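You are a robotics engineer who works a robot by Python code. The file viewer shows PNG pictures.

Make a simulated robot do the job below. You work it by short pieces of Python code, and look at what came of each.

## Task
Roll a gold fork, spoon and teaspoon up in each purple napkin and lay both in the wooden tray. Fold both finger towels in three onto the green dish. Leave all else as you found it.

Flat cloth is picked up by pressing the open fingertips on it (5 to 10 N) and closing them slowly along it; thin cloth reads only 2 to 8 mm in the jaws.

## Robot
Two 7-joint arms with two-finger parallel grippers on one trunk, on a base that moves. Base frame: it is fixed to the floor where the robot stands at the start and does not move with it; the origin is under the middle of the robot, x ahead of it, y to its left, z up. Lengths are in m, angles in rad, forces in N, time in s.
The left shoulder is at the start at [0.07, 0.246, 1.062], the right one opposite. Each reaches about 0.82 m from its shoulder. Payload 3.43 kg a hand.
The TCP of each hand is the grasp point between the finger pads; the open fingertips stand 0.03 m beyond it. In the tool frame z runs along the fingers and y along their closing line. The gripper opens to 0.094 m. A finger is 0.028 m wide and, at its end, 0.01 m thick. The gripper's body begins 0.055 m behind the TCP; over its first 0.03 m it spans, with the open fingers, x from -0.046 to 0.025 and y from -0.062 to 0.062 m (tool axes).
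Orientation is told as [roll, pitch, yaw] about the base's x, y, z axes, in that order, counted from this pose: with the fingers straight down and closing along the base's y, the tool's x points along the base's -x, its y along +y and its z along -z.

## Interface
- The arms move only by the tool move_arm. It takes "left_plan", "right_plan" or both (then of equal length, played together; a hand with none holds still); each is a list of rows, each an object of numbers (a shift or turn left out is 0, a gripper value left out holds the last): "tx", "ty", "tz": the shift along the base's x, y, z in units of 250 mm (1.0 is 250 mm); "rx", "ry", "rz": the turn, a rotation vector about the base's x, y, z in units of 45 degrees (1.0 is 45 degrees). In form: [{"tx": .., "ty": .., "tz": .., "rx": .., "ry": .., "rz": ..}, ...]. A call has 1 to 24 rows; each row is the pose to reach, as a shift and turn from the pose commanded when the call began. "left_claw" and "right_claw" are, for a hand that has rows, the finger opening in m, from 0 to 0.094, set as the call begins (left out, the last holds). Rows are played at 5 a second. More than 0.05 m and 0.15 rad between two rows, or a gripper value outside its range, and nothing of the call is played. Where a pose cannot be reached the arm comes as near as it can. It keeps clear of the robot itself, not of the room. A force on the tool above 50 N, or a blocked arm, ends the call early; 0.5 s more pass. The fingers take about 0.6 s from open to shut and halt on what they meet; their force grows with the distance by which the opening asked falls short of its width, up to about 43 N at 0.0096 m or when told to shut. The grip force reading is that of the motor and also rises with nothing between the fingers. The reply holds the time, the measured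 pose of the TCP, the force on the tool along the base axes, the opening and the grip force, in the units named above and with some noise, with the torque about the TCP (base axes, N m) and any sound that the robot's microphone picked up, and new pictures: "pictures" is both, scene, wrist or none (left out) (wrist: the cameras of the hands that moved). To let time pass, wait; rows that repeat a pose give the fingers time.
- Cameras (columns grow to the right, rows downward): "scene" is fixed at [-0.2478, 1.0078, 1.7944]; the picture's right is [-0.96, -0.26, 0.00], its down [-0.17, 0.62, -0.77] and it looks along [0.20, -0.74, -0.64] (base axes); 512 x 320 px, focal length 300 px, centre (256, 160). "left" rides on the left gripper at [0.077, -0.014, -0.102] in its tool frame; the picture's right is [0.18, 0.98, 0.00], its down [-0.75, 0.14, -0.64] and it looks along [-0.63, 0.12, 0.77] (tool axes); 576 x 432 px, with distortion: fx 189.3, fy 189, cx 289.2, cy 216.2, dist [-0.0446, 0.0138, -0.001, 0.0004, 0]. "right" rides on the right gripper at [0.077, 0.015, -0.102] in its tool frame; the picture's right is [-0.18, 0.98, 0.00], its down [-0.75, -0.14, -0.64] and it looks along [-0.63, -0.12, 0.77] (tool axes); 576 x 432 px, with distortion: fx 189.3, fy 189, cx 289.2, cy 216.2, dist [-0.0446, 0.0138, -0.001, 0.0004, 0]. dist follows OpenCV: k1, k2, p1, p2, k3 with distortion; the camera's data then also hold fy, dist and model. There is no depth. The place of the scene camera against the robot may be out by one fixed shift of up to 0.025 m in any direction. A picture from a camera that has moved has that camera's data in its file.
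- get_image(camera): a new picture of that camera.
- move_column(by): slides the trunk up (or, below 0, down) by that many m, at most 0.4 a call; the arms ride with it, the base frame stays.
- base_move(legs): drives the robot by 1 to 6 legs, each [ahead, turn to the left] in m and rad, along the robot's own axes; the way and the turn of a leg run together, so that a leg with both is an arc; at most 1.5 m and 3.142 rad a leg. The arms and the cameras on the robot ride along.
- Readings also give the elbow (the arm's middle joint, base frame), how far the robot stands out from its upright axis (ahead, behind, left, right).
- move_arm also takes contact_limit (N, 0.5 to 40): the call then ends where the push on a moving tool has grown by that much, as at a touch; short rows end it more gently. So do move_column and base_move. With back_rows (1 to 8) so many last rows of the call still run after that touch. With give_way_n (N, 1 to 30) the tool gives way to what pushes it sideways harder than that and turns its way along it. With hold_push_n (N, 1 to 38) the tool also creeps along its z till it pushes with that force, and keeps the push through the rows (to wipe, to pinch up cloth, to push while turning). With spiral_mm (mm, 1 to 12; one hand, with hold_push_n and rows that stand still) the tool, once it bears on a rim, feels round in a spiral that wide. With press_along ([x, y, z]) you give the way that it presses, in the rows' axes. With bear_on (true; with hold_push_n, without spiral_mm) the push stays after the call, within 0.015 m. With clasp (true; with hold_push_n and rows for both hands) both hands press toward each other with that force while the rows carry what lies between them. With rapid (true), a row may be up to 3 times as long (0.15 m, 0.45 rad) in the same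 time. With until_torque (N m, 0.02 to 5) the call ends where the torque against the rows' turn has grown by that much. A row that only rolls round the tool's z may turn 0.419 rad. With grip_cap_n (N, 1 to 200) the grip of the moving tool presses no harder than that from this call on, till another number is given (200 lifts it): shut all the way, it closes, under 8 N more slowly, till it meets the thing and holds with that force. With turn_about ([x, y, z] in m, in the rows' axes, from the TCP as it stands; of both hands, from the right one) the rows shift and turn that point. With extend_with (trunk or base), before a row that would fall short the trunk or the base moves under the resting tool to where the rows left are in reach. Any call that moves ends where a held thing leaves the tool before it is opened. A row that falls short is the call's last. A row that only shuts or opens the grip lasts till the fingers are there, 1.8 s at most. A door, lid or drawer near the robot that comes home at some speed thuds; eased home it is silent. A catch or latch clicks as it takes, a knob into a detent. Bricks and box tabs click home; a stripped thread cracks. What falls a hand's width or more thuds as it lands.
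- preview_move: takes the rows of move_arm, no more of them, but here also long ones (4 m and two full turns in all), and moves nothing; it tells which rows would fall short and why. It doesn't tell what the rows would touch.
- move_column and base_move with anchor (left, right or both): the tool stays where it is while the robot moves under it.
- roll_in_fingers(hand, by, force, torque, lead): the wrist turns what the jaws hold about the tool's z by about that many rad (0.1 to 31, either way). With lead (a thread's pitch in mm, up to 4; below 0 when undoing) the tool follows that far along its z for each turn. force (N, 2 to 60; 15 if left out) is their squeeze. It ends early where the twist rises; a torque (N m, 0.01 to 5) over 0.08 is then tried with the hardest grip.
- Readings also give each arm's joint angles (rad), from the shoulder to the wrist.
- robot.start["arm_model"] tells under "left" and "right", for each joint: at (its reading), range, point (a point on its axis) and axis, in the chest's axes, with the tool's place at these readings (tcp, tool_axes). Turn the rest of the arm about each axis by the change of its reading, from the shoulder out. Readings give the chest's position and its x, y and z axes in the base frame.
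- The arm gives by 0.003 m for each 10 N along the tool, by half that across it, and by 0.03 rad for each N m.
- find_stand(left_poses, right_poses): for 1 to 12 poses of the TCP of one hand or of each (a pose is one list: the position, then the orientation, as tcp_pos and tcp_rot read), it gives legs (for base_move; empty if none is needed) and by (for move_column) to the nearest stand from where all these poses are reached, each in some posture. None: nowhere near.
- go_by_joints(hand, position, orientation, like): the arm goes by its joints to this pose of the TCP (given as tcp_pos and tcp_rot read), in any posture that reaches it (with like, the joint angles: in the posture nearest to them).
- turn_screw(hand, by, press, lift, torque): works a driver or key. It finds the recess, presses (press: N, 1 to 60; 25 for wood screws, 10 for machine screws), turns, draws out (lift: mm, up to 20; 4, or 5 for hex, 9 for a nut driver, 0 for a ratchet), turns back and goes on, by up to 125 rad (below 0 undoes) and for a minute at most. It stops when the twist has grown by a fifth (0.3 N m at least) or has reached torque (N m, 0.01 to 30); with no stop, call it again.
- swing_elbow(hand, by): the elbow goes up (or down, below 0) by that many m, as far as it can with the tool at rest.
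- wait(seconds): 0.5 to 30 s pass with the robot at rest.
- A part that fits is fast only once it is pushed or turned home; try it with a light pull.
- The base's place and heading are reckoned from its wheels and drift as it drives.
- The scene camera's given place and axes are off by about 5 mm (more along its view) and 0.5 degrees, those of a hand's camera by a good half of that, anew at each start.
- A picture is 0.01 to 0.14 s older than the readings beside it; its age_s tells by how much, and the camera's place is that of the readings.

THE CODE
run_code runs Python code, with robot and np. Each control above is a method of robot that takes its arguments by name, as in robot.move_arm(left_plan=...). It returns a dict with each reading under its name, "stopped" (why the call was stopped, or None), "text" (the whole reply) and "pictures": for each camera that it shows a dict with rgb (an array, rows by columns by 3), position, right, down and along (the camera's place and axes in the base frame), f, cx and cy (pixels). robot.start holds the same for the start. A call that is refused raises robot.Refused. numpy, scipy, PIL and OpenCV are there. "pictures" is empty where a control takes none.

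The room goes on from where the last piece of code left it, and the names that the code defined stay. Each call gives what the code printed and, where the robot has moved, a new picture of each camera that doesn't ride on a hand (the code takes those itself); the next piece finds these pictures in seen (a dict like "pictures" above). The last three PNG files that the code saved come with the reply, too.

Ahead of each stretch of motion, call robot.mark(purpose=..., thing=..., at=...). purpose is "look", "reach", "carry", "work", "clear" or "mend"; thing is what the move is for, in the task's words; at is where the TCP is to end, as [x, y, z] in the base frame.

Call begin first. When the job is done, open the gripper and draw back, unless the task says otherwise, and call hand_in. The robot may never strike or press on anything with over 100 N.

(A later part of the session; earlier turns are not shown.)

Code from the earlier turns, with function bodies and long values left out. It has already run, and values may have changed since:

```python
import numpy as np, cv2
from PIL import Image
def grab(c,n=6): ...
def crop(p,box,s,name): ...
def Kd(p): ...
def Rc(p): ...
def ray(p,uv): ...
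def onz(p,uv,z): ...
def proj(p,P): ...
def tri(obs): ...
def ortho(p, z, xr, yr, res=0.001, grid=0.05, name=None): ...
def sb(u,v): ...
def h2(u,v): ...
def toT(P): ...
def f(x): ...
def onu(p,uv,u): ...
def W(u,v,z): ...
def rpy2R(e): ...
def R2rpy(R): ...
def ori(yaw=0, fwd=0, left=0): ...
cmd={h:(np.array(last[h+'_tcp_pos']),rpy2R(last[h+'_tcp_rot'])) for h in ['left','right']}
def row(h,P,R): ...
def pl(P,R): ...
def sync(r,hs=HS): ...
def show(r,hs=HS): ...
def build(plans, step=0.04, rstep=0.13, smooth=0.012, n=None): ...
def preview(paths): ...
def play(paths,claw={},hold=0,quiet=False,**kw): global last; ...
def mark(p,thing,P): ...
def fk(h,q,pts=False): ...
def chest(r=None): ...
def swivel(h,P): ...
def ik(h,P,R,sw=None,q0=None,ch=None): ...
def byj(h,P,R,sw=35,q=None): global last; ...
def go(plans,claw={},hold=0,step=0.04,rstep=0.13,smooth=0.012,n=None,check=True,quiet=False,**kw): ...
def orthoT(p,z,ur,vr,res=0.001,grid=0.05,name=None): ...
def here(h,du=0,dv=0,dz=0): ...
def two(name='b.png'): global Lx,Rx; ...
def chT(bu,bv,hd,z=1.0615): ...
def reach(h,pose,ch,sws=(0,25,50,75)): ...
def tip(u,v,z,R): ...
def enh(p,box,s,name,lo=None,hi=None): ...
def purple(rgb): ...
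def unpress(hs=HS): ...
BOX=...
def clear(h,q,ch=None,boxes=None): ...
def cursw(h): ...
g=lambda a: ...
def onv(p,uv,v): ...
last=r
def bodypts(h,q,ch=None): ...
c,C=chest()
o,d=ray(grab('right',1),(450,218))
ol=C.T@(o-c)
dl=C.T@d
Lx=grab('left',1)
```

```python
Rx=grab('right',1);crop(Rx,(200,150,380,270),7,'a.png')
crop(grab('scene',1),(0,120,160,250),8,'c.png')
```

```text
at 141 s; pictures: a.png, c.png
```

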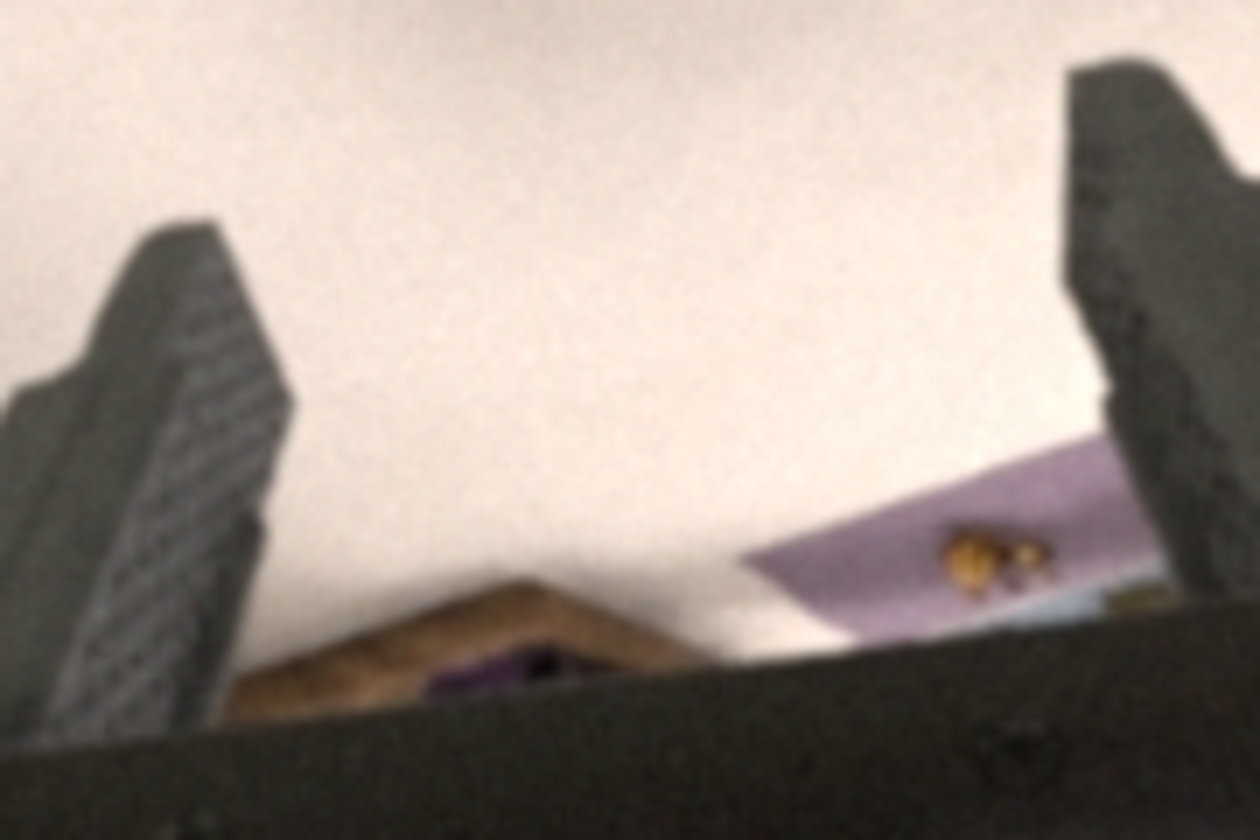

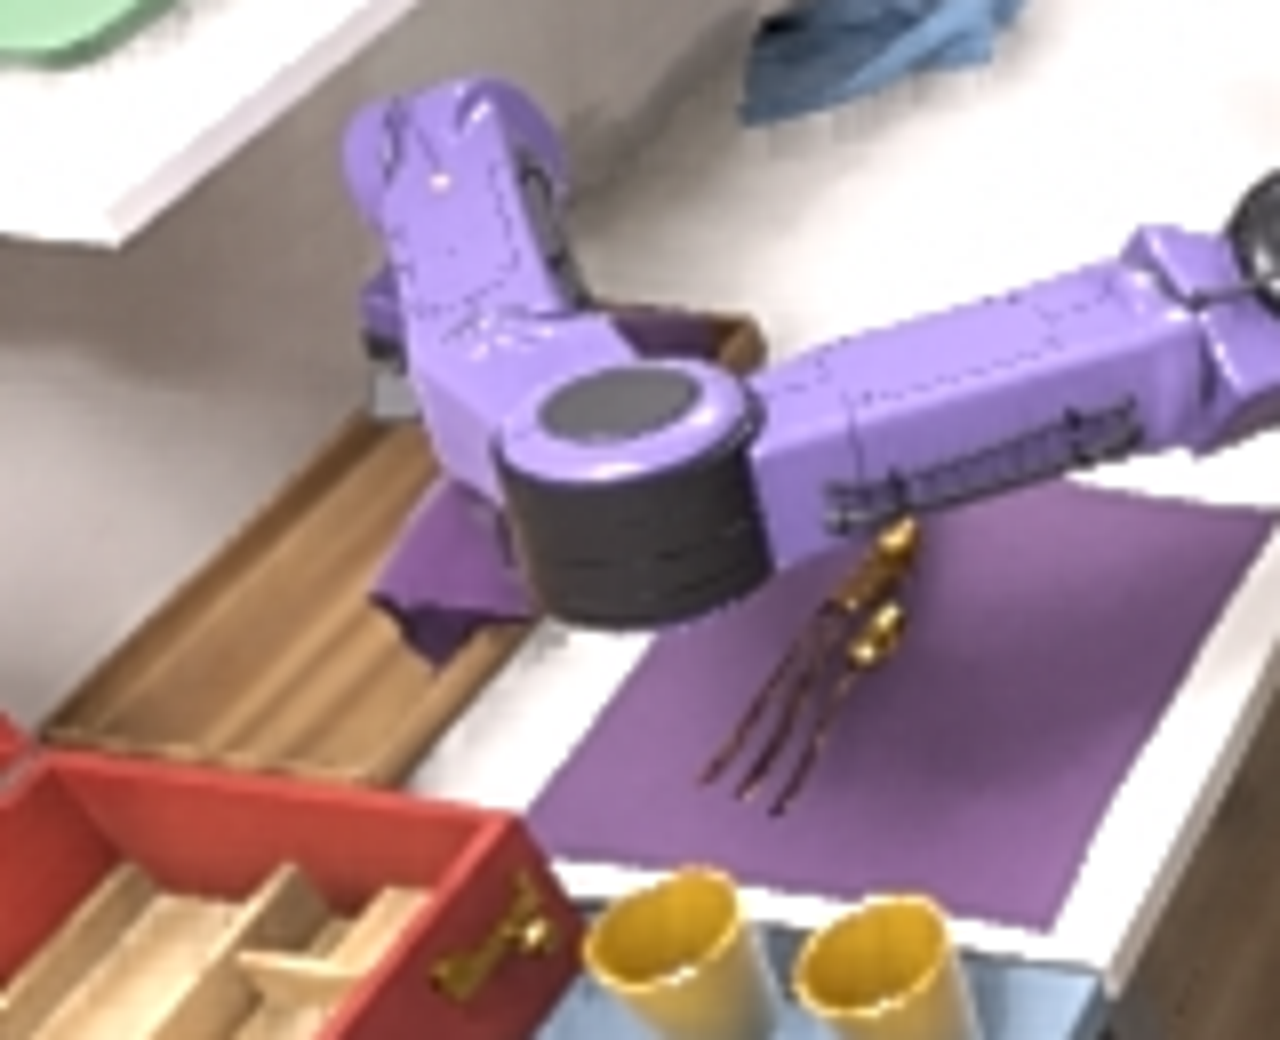

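```python
mark('mend','right purple napkin roll',W(0.645,-0.25,0.845))
go({'left':[tip(0.815,0.205,0.886,ori(-88,24,-6)),tip(0.775,0.17,0.895,ori(-89,20,-6)),tip(0.735,-0.05,0.89,ori(-90,8,-4)),tip(0.72,-0.245,0.875,ori(-90,4,-2))],
    'right':[cmd['right'],cmd['right'],(W(0.60,-0.46,0.935),ori(82,0,25)),(W(0.60,-0.52,0.935),ori(88,0,20))]},step=0.024,smooth=0.012)
Rx=grab('right',1);A=Rx['rgb']
go({'left':[tip(0.70,-0.25,0.845,ori(-90,3)),tip(0.67,-0.25,0.826,ori(-90,2)),tip(0.64,-0.25,0.816,ori(-90,0))]},step=0.016,smooth=0.008)
two()
Image.fromarray(A).resize((1152,864),Image.BICUBIC).save('a.png')
```

```text
t 146.8 stopped: None base [0.1917, 0.0226, -0.223] chest z 1.0607
  left uvz [ 0.7171 -0.2429  0.9047] zax [ 0.07 -0.04 -1.  ] yax [1.   0.   0.07] F [-0.   0.6 -1.1] gap 0.007 gf 25.3 elb [0.59 0.08 1.14] q [ 1.9  -0.05  1.13  1.02 -0.64 -1.58  0.2 ]
  right uvz [ 0.6007 -0.5204  0.9357] zax [ 0.    0.34 -0.94] yax [-1.    0.03  0.01] F [-0.3 -0.8 -0.1] gap 0.0941 gf 0.0 elb [ 0.28 -0.5   1.18] q [ 2.27  0.77  0.54  1.25 -0.09 -1.67 -1.31]
  > left joints allow a turn about the tool's z of: [3.491, -3.142]
  > right joints allow a turn about the tool's z of: [4.887, -1.92]
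t 149.6 stopped: None base [0.1917, 0.0226, -0.223] chest z 1.061
  left uvz [ 0.6396 -0.2492  0.8461] zax [ 0.  0. -1.] yax [1.   0.01 0.  ] F [1.1 0.1 0.6] gap 0.007 gf 25.1 elb [0.59 0.07 1.13] q [ 1.86 -0.07  1.11  1.22 -0.69 -1.48  0.36]
  > left joints allow a turn about the tool's z of: [3.665, -2.618]
at 155 s; pictures: scene, b.png, a.png
```

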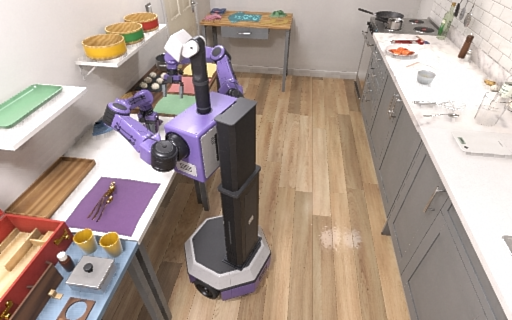

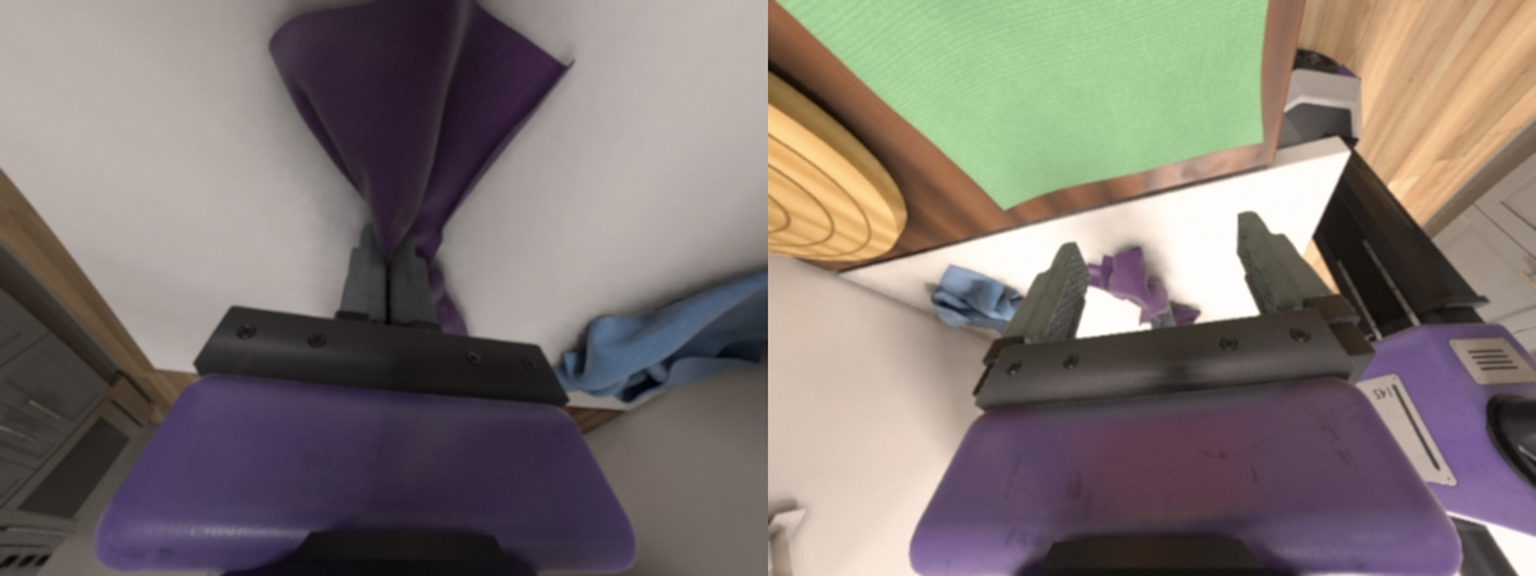

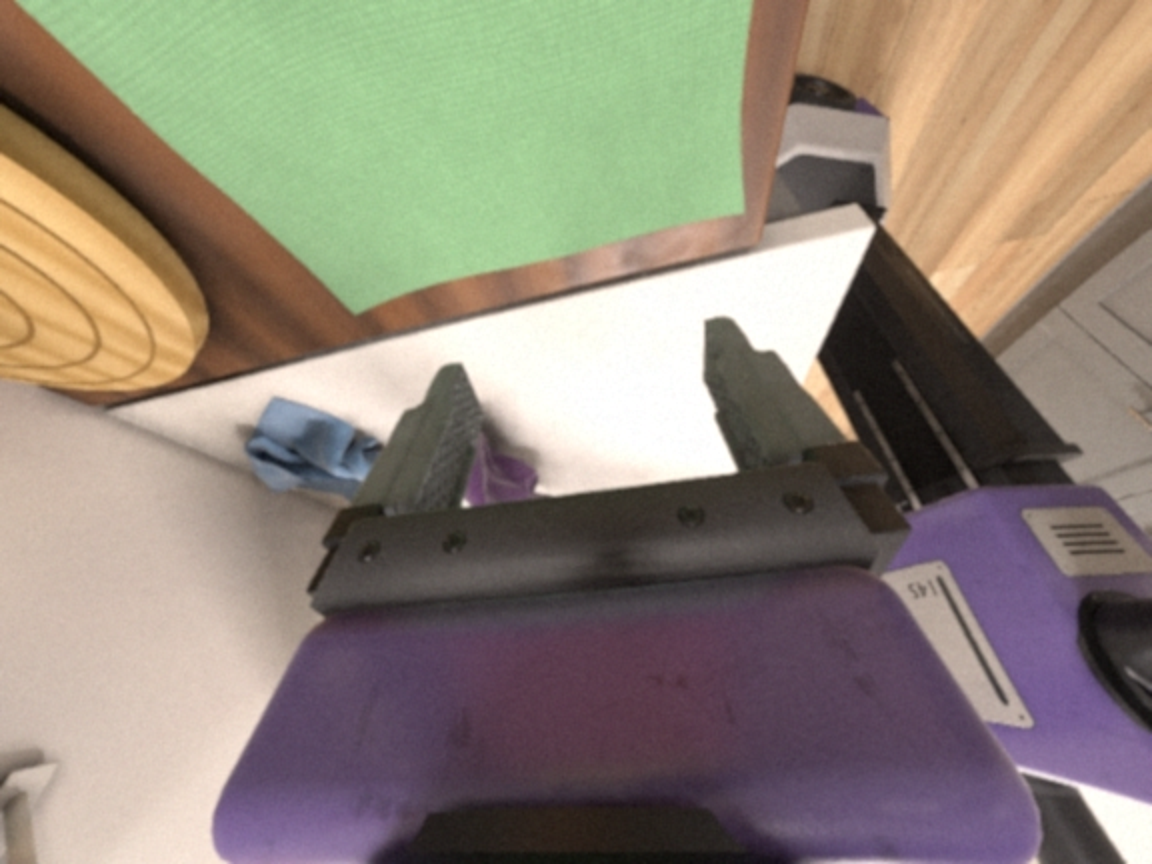

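```python
mark('mend','right purple napkin',W(0.69,-0.19,0.91))
play({'left':[here('left',dz=-0.004)]},claw={'left':0.034},hold=1,quiet=True)
go({'left':[tip(0.645,-0.245,0.86,ori(-90)),tip(0.69,-0.195,0.885,ori(-90))],'right':[(W(0.63,-0.47,0.93),ori(90,0,12)),tip(0.69,-0.365,0.885,ori(90))]},claw={'right':0.034},step=0.03)
two()
g=lambda a:(255*(a/255.)**0.6).astype(np.uint8)
def both_ortho(z,ur,vr,res=0.0004,name='a.png',gam=0.6):
    a=orthoT(Lx,z,ur,vr,res=res,grid=0.02);b=orthoT(Rx,z,ur,vr,res=res,grid=0.02)
    Image.fromarray((255*(np.vstack([a,b])/255.)**gam).astype(np.uint8)).save(name)
both_ortho(0.805,(0.56,0.82),(-0.50,-0.08),res=0.00035)
```

```text
t 158.0 stopped: None base [0.1917, 0.0226, -0.223] chest z 1.0623
  left uvz [ 0.6895 -0.1951  0.9148] zax [ 0.  0. -1.] yax [1. 0. 0.] F [-0.  -0.2  0.1] gap 0.0339 gf 0.0 elb [0.6  0.12 1.17] q [ 1.98  0.12  1.13  1.3  -0.59 -1.6   0.28]
  right uvz [ 0.6899 -0.3654  0.9151] zax [ 0. -0. -1.] yax [-1.  0. -0.] F [-0.2 -1.9 -0.1] gap 0.0343 gf 0.0 elb [ 0.37 -0.4   1.22] q [ 2.24  0.29  0.59  1.33 -0.3  -1.37 -1.01]
  > left joints allow a turn about the tool's z of: [4.014, -3.142]
  > right joints allow a turn about the tool's z of: [3.84, -2.443]
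at 158 s; pictures: scene, b.png, a.png
```

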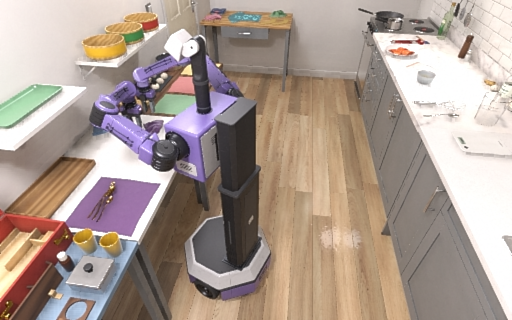

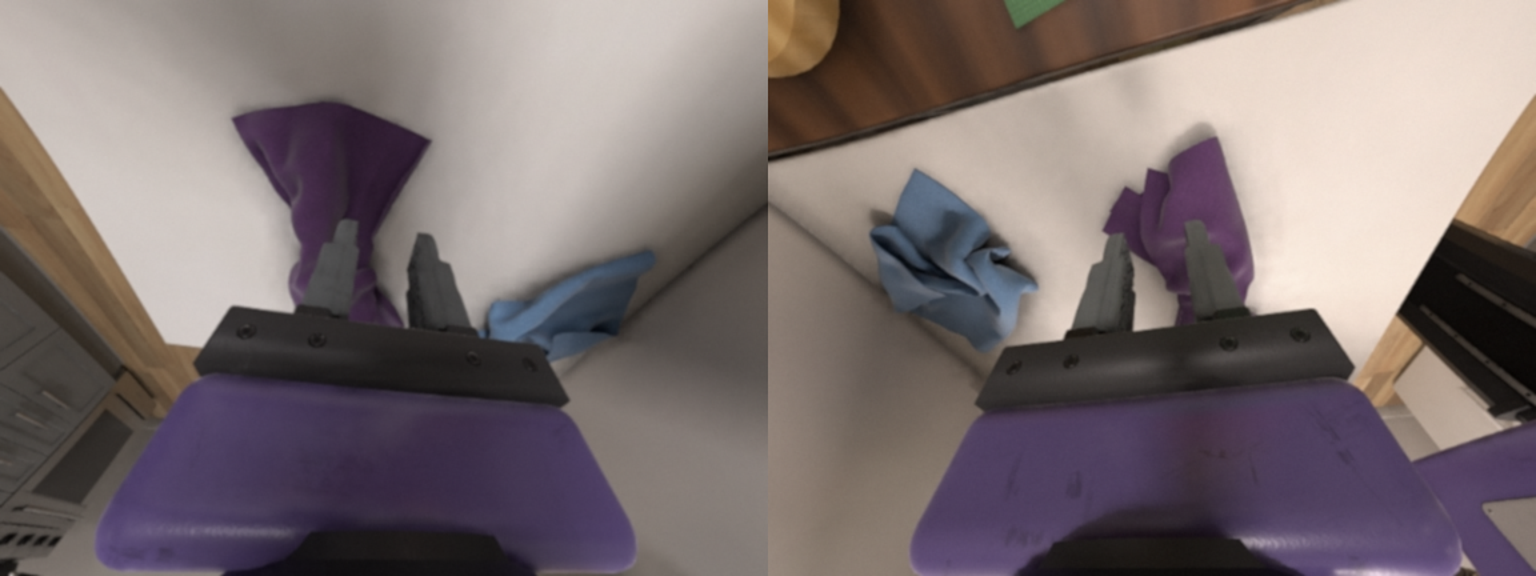

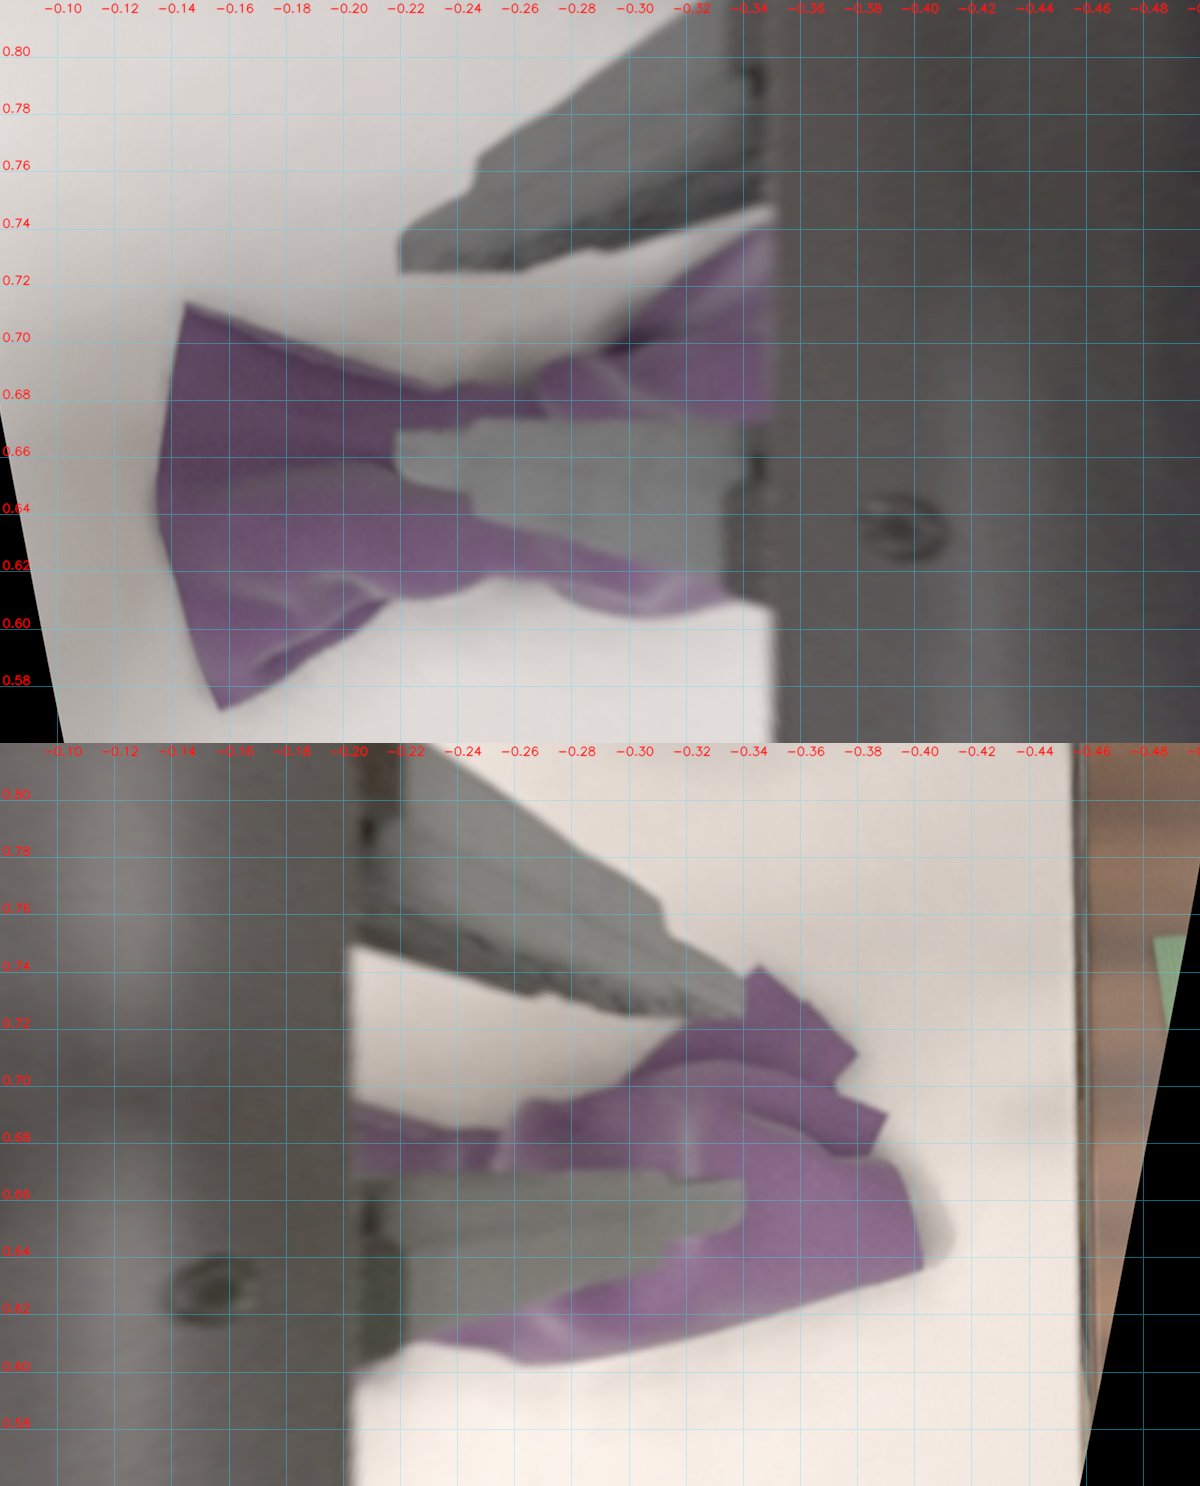

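```python
Rx=grab('right',24)
enh(Rx,(235,85,380,250),7,'a.png')
Lx=grab('left',24)
enh(Lx,(165,65,335,250),6,'b.png')
```

```text
at 158 s; pictures: a.png, b.png
```

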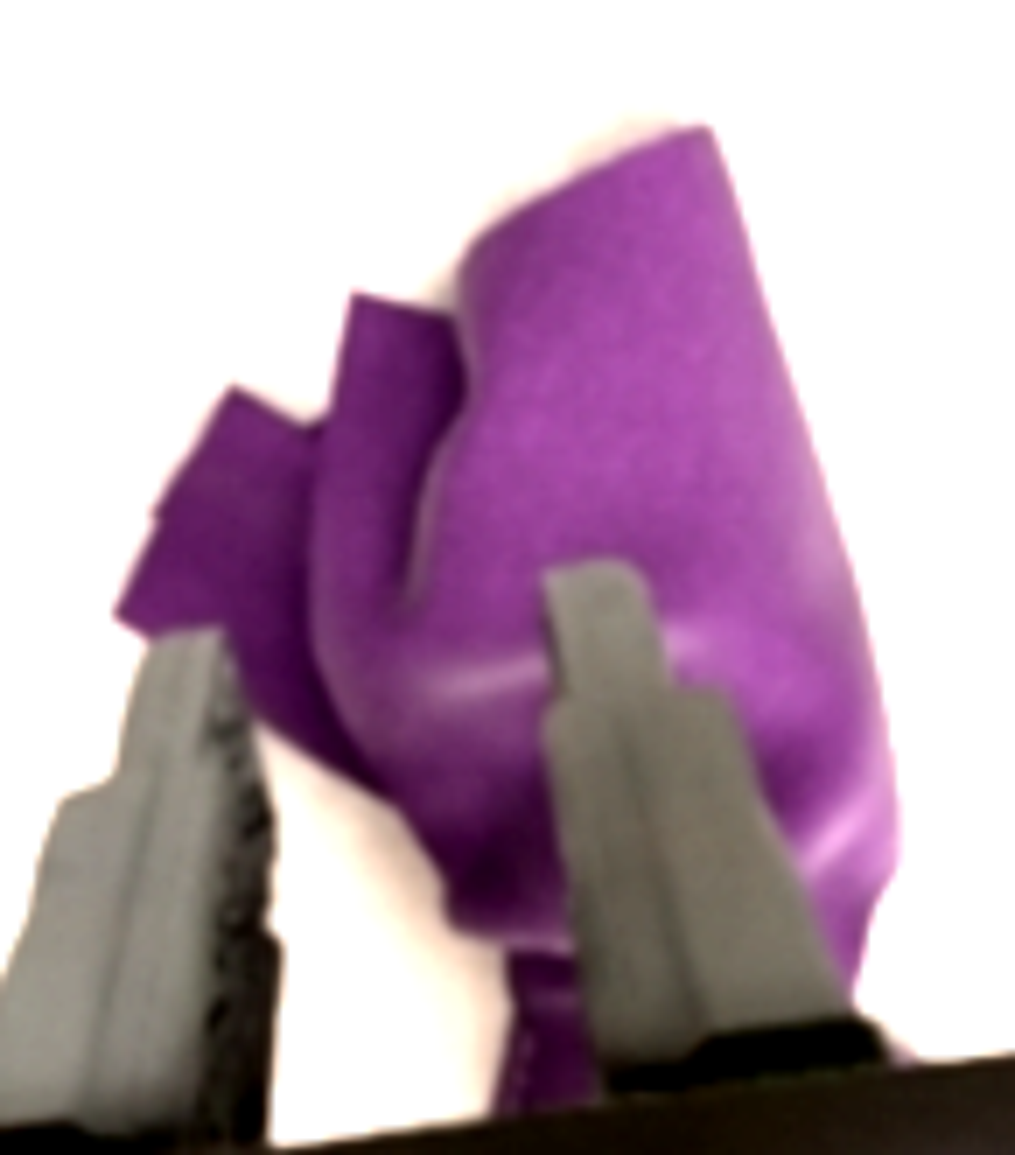

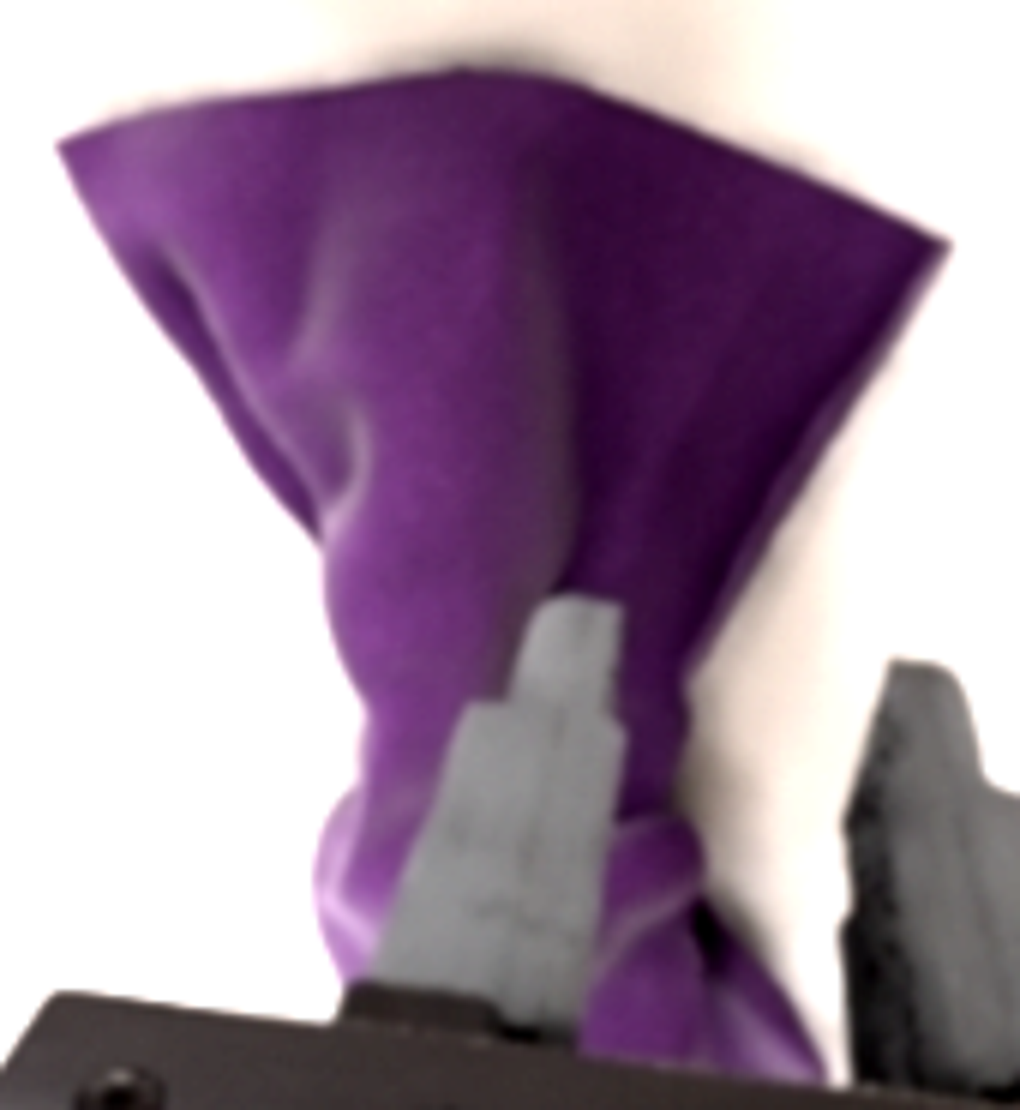

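```python
def pinch(spec,g0=0.026,press=7,shift={},approach=0.02,mid=0.014,claws={}):
    # spec: {hand:(u,v,R)}; hands come down on the cloth, press and close in two steps
    hs=list(spec)
    go({h:[tip(u,v,0.80+approach+0.012,R),tip(u,v,0.812,R),tip(u,v,0.8028,R)] for h,(u,v,R) in spec.items()},claw={h:g0 for h in hs},step=0.022,smooth=0.005,quiet=True)
    play({h:[cmd[h]] for h in hs},hold=2,hold_push_n=press,quiet=True)
    steps=[mid] if g0<0.031 else [(g0+mid)/2,mid]
    for g_ in steps:
        play({h:[here(h,*shift.get(h,(0,0)))] for h in hs},claw={h:g_ for h in hs},hold_push_n=press,quiet=True)
    r=play({h:[cmd[h]] for h in hs},claw={h:0.0 for h in hs},hold=1,hold_push_n=press-1)
    unpress(hs);return r
mark('mend','right purple napkin',W(0.6995,-0.162,0.83))
pinch({'left':(0.6995,-0.162,ori(-72,0))},g0=0.028)
go({'left':[tip(0.697,-0.16,0.83,ori(-75)),tip(0.66,-0.15,0.885,ori(-82)),tip(0.60,-0.145,0.90,ori(-88))]},step=0.02,smooth=0.008)
Lx=grab('left',3);Rx=grab('right',3)
Image.fromarray(np.hstack([Lx['rgb'],Rx['rgb']])).resize((1536,576),Image.BICUBIC).save('b.png')
enh(Rx,(235,85,400,250),7,'a.png')
```

```text
t 162.2 stopped: None base [0.1917, 0.0226, -0.223] chest z 1.0613
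  left uvz [ 0.6992 -0.162   0.8312] zax [ 0.  0. -1.] yax [0.95 0.31 0.  ] F [0.4 1.  5.1] gap 0.0014 gf 43.0 elb [0.61 0.14 1.14] q [ 1.9   0.18  1.01  1.4  -0.74 -1.38  0.51]
  > left joints allow a turn about the tool's z of: [3.84, -3.142]
t 164.6 stopped: None base [0.1917, 0.0226, -0.223] chest z 1.0605
  left uvz [ 0.5999 -0.1439  0.9291] zax [ 0. -0. -1.] yax [1.   0.04 0.  ] F [ 0.8  0.1 -0.8] gap 0.0014 gf 43.0 elb [0.59 0.18 1.21] q [ 2.16  0.29  1.14  1.78 -0.61 -1.49  0.52]
  > left joints allow a turn about the tool's z of: [4.363, -3.316]
at 165 s; pictures: scene, b.png, a.png
```

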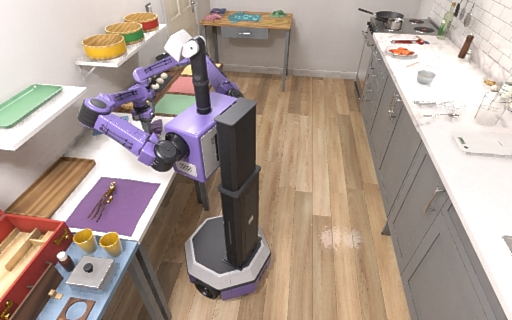

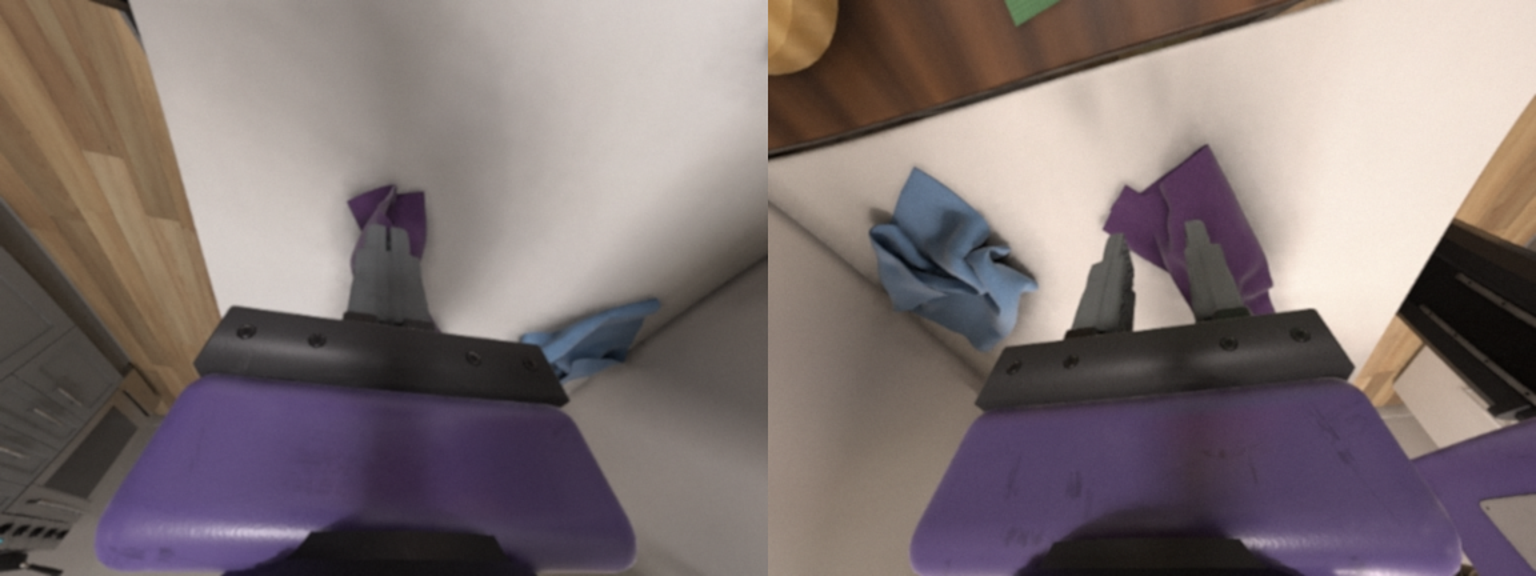

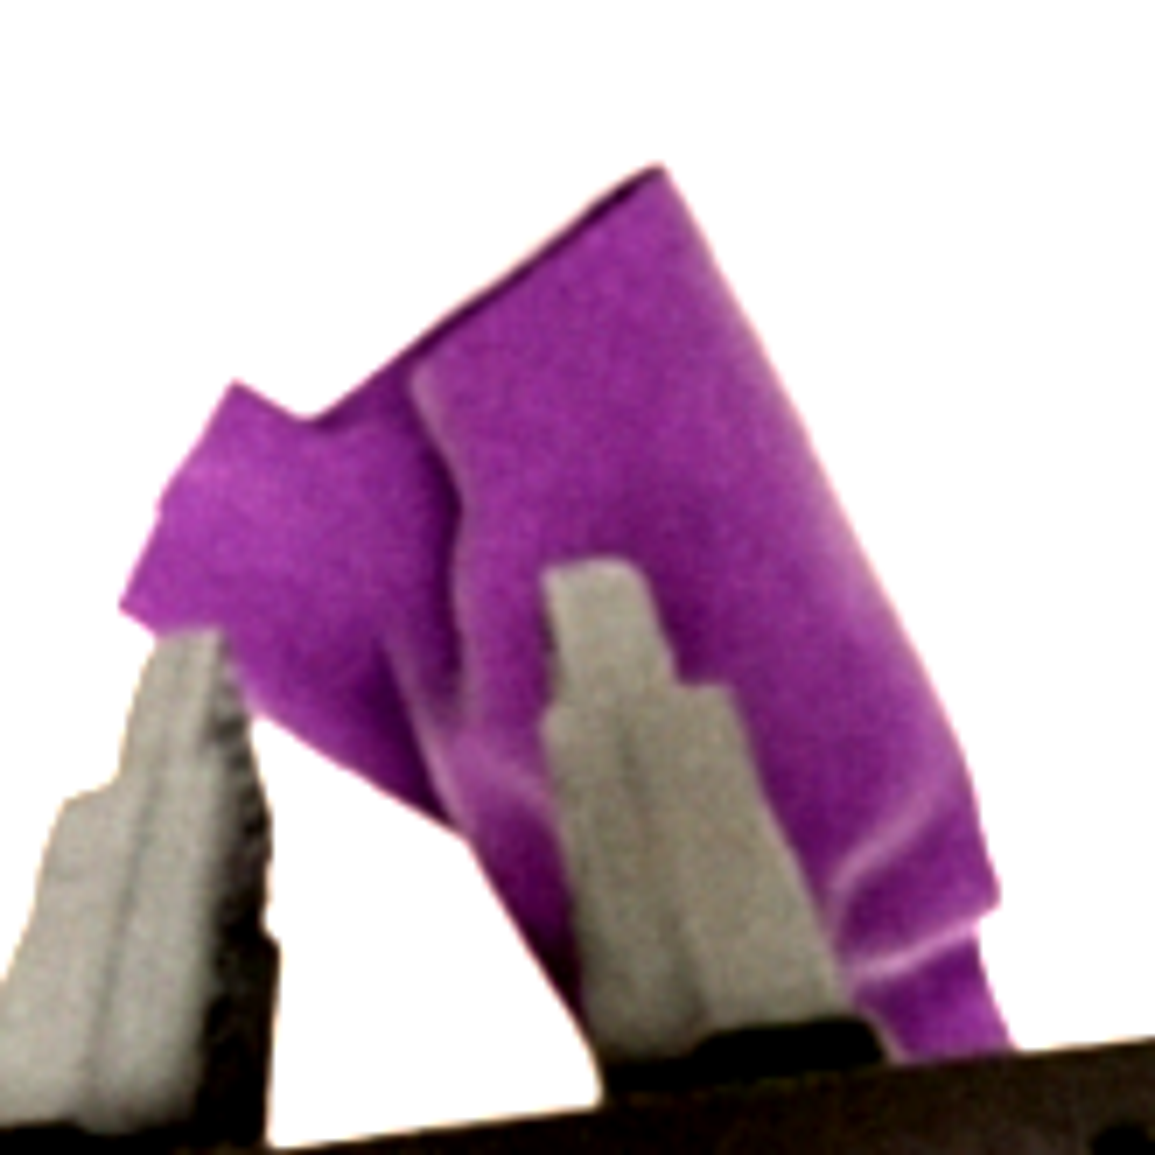

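```python
mark('mend','right purple napkin',W(0.50,-0.16,0.93))
go({'left':[tip(0.56,-0.15,0.925,ori(-90)),tip(0.50,-0.16,0.915,ori(-90))],'right':[tip(0.67,-0.375,0.90,ori(90)),tip(0.64,-0.385,0.91,ori(90))]},claw={'right':0.07},step=0.02,smooth=0.008)
Lx=grab('left',3);Rx=grab('right',3)
Image.fromarray(np.hstack([Lx['rgb'],Rx['rgb']])).resize((1536,576),Image.BICUBIC).save('b.png')
enh(Rx,(200,85,420,250),6,'a.png')
crop(grab('scene',2),(100,100,190,190),11,'c.png')
```

```text
t 166.4 stopped: None base [0.1917, 0.0226, -0.223] chest z 1.0608
  left uvz [ 0.4998 -0.1597  0.9443] zax [-0. -0. -1.] yax [ 1.  0. -0.] F [ 0.6  0.2 -0.4] gap 0.0014 gf 42.8 elb [0.56 0.15 1.24] q [ 2.27  0.18  1.23  1.92 -0.55 -1.42  0.68]
  right uvz [ 0.6393 -0.3853  0.9399] zax [ 0. -0. -1.] yax [-1.  0. -0.] F [ 0.3 -0.8  0.6] gap 0.0703 gf 0.0 elb [ 0.33 -0.42  1.25] q [ 2.42  0.42  0.53  1.56 -0.34 -1.35 -1.  ]
  > left joints allow a turn about the tool's z of: [4.712, -3.142]
  > right joints allow a turn about the tool's z of: [3.665, -2.443]
at 167 s; pictures: scene, b.png, a.png, c.png
```

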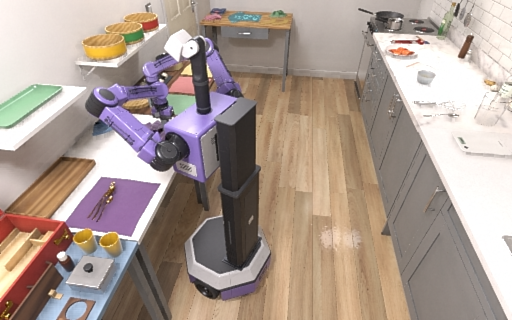

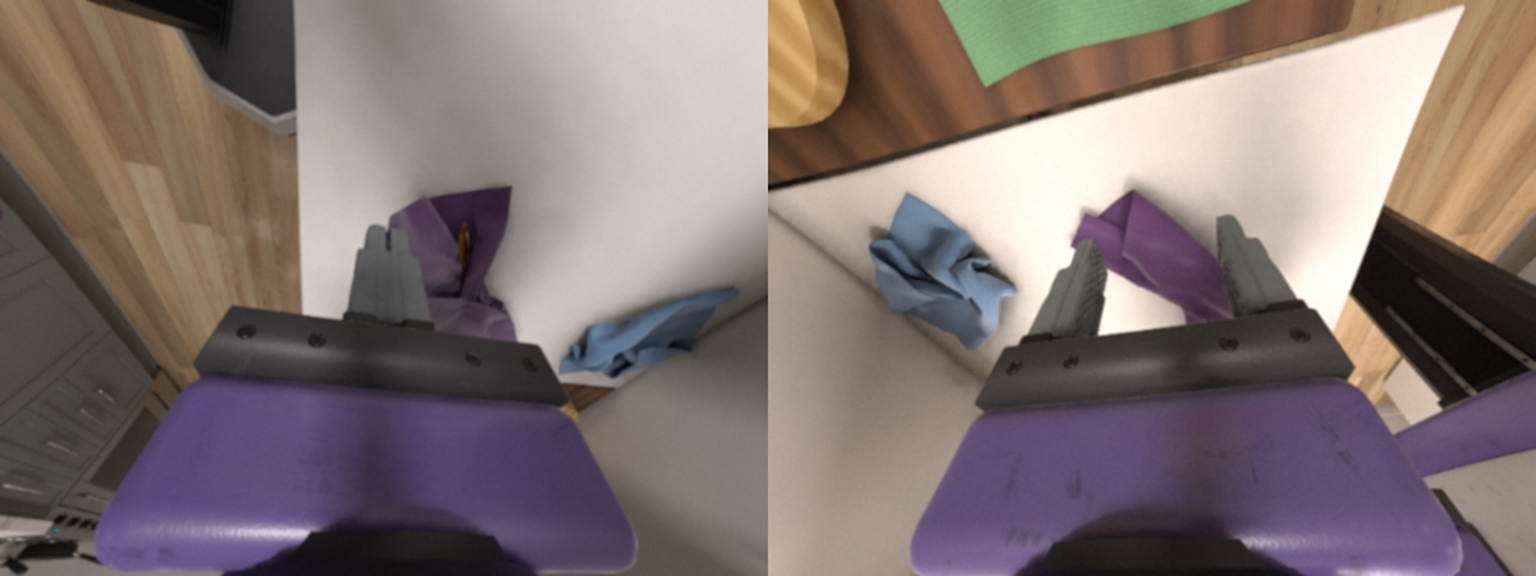

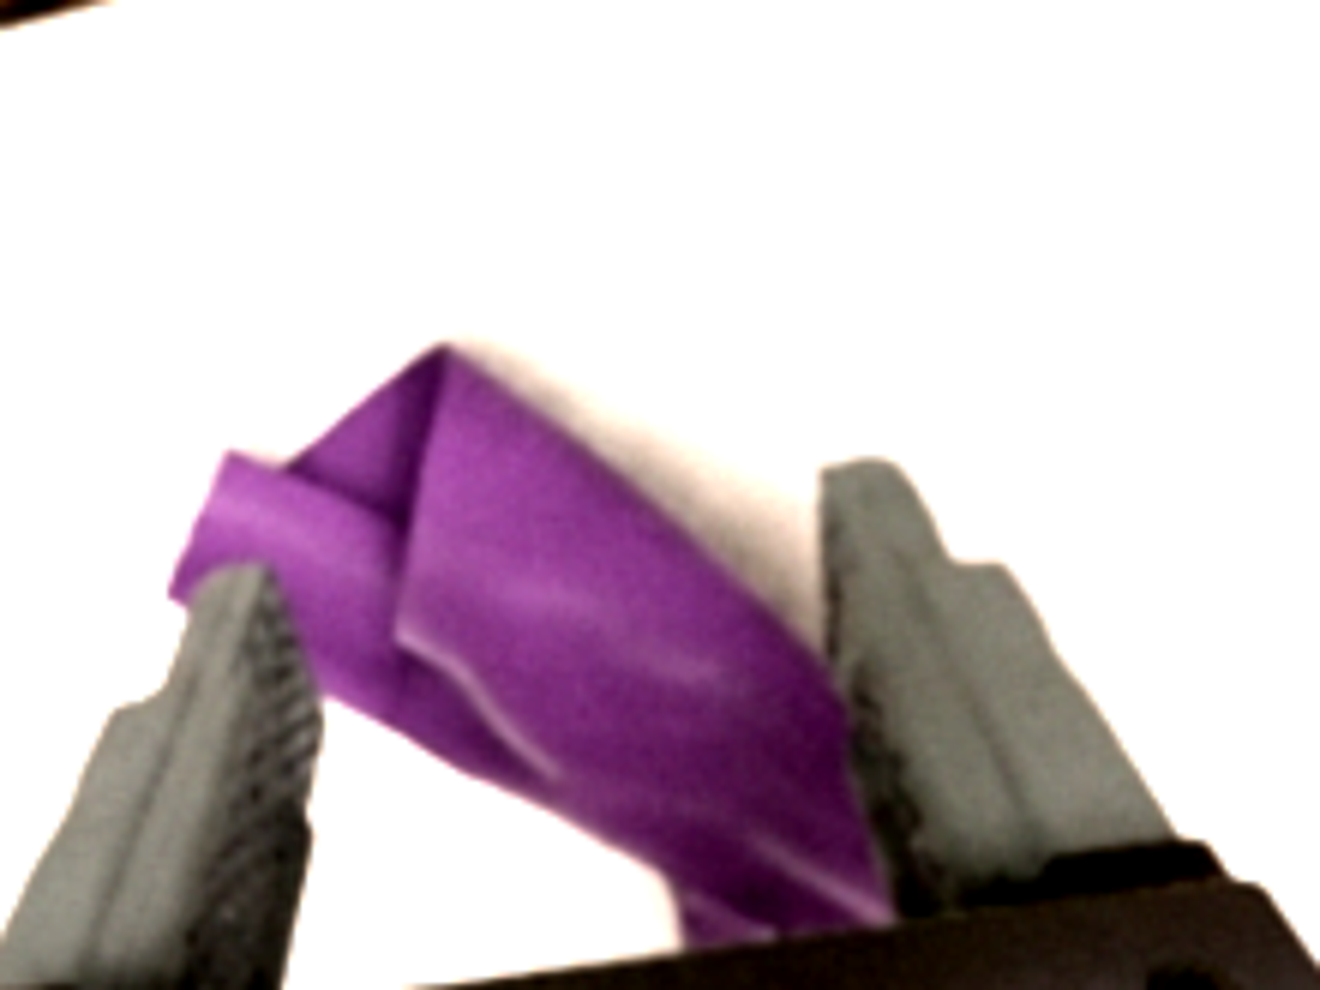

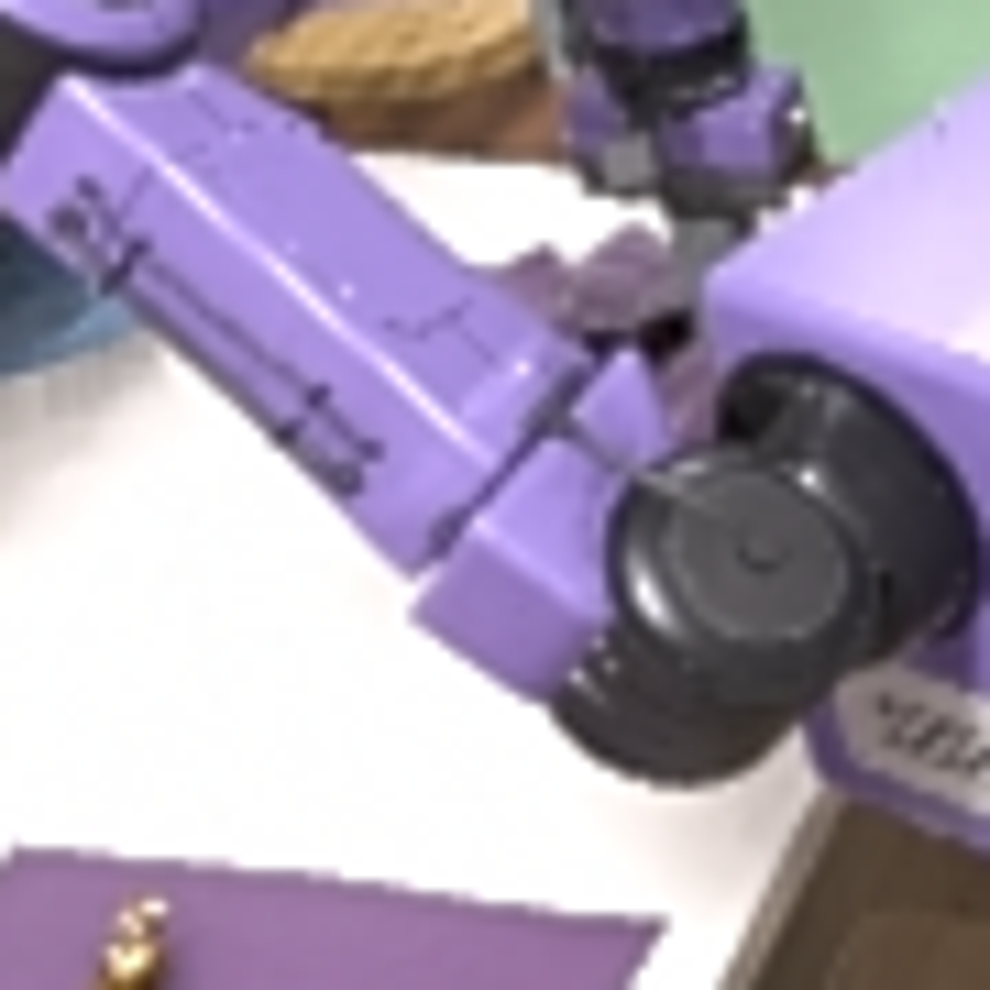

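```python
mark('mend','right purple napkin',W(0.67,-0.33,0.92))
go({'left':[tip(0.535,-0.17,0.965,ori(-90))],'right':[tip(0.675,-0.37,0.90,ori(125))]},claw={'right':0.06},step=0.02)
Ra=grab('right',4);La=grab('left',2)
Image.fromarray(np.hstack([La['rgb'],Ra['rgb']])).resize((1536,576),Image.BICUBIC).save('b.png')
enh(Ra,(200,85,420,250),6,'a.png')
```

```text
t 168.2 stopped: None base [0.1917, 0.0226, -0.223] chest z 1.0612
  left uvz [ 0.5351 -0.1697  0.9945] zax [-0.01 -0.   -1.  ] yax [ 1.    0.   -0.01] F [ 0.6  0.3 -0.4] gap 0.0014 gf 43.2 elb [0.56 0.16 1.25] q [ 2.29  0.2   1.26  1.77 -0.42 -1.59  0.62]
  right uvz [ 0.6755 -0.3704  0.9303] zax [ 0.  0. -1.] yax [-0.82 -0.57 -0.  ] F [-0.2 -1.2  0.3] gap 0.0602 gf 0.0 elb [ 0.36 -0.42  1.21] q [ 2.24  0.41  0.71  1.4  -0.41 -1.46 -1.52]
  > left joints allow a turn about the tool's z of: [4.538, -3.142]
  > right joints allow a turn about the tool's z of: [4.363, -2.443]
at 168 s; pictures: scene, b.png, a.png
```

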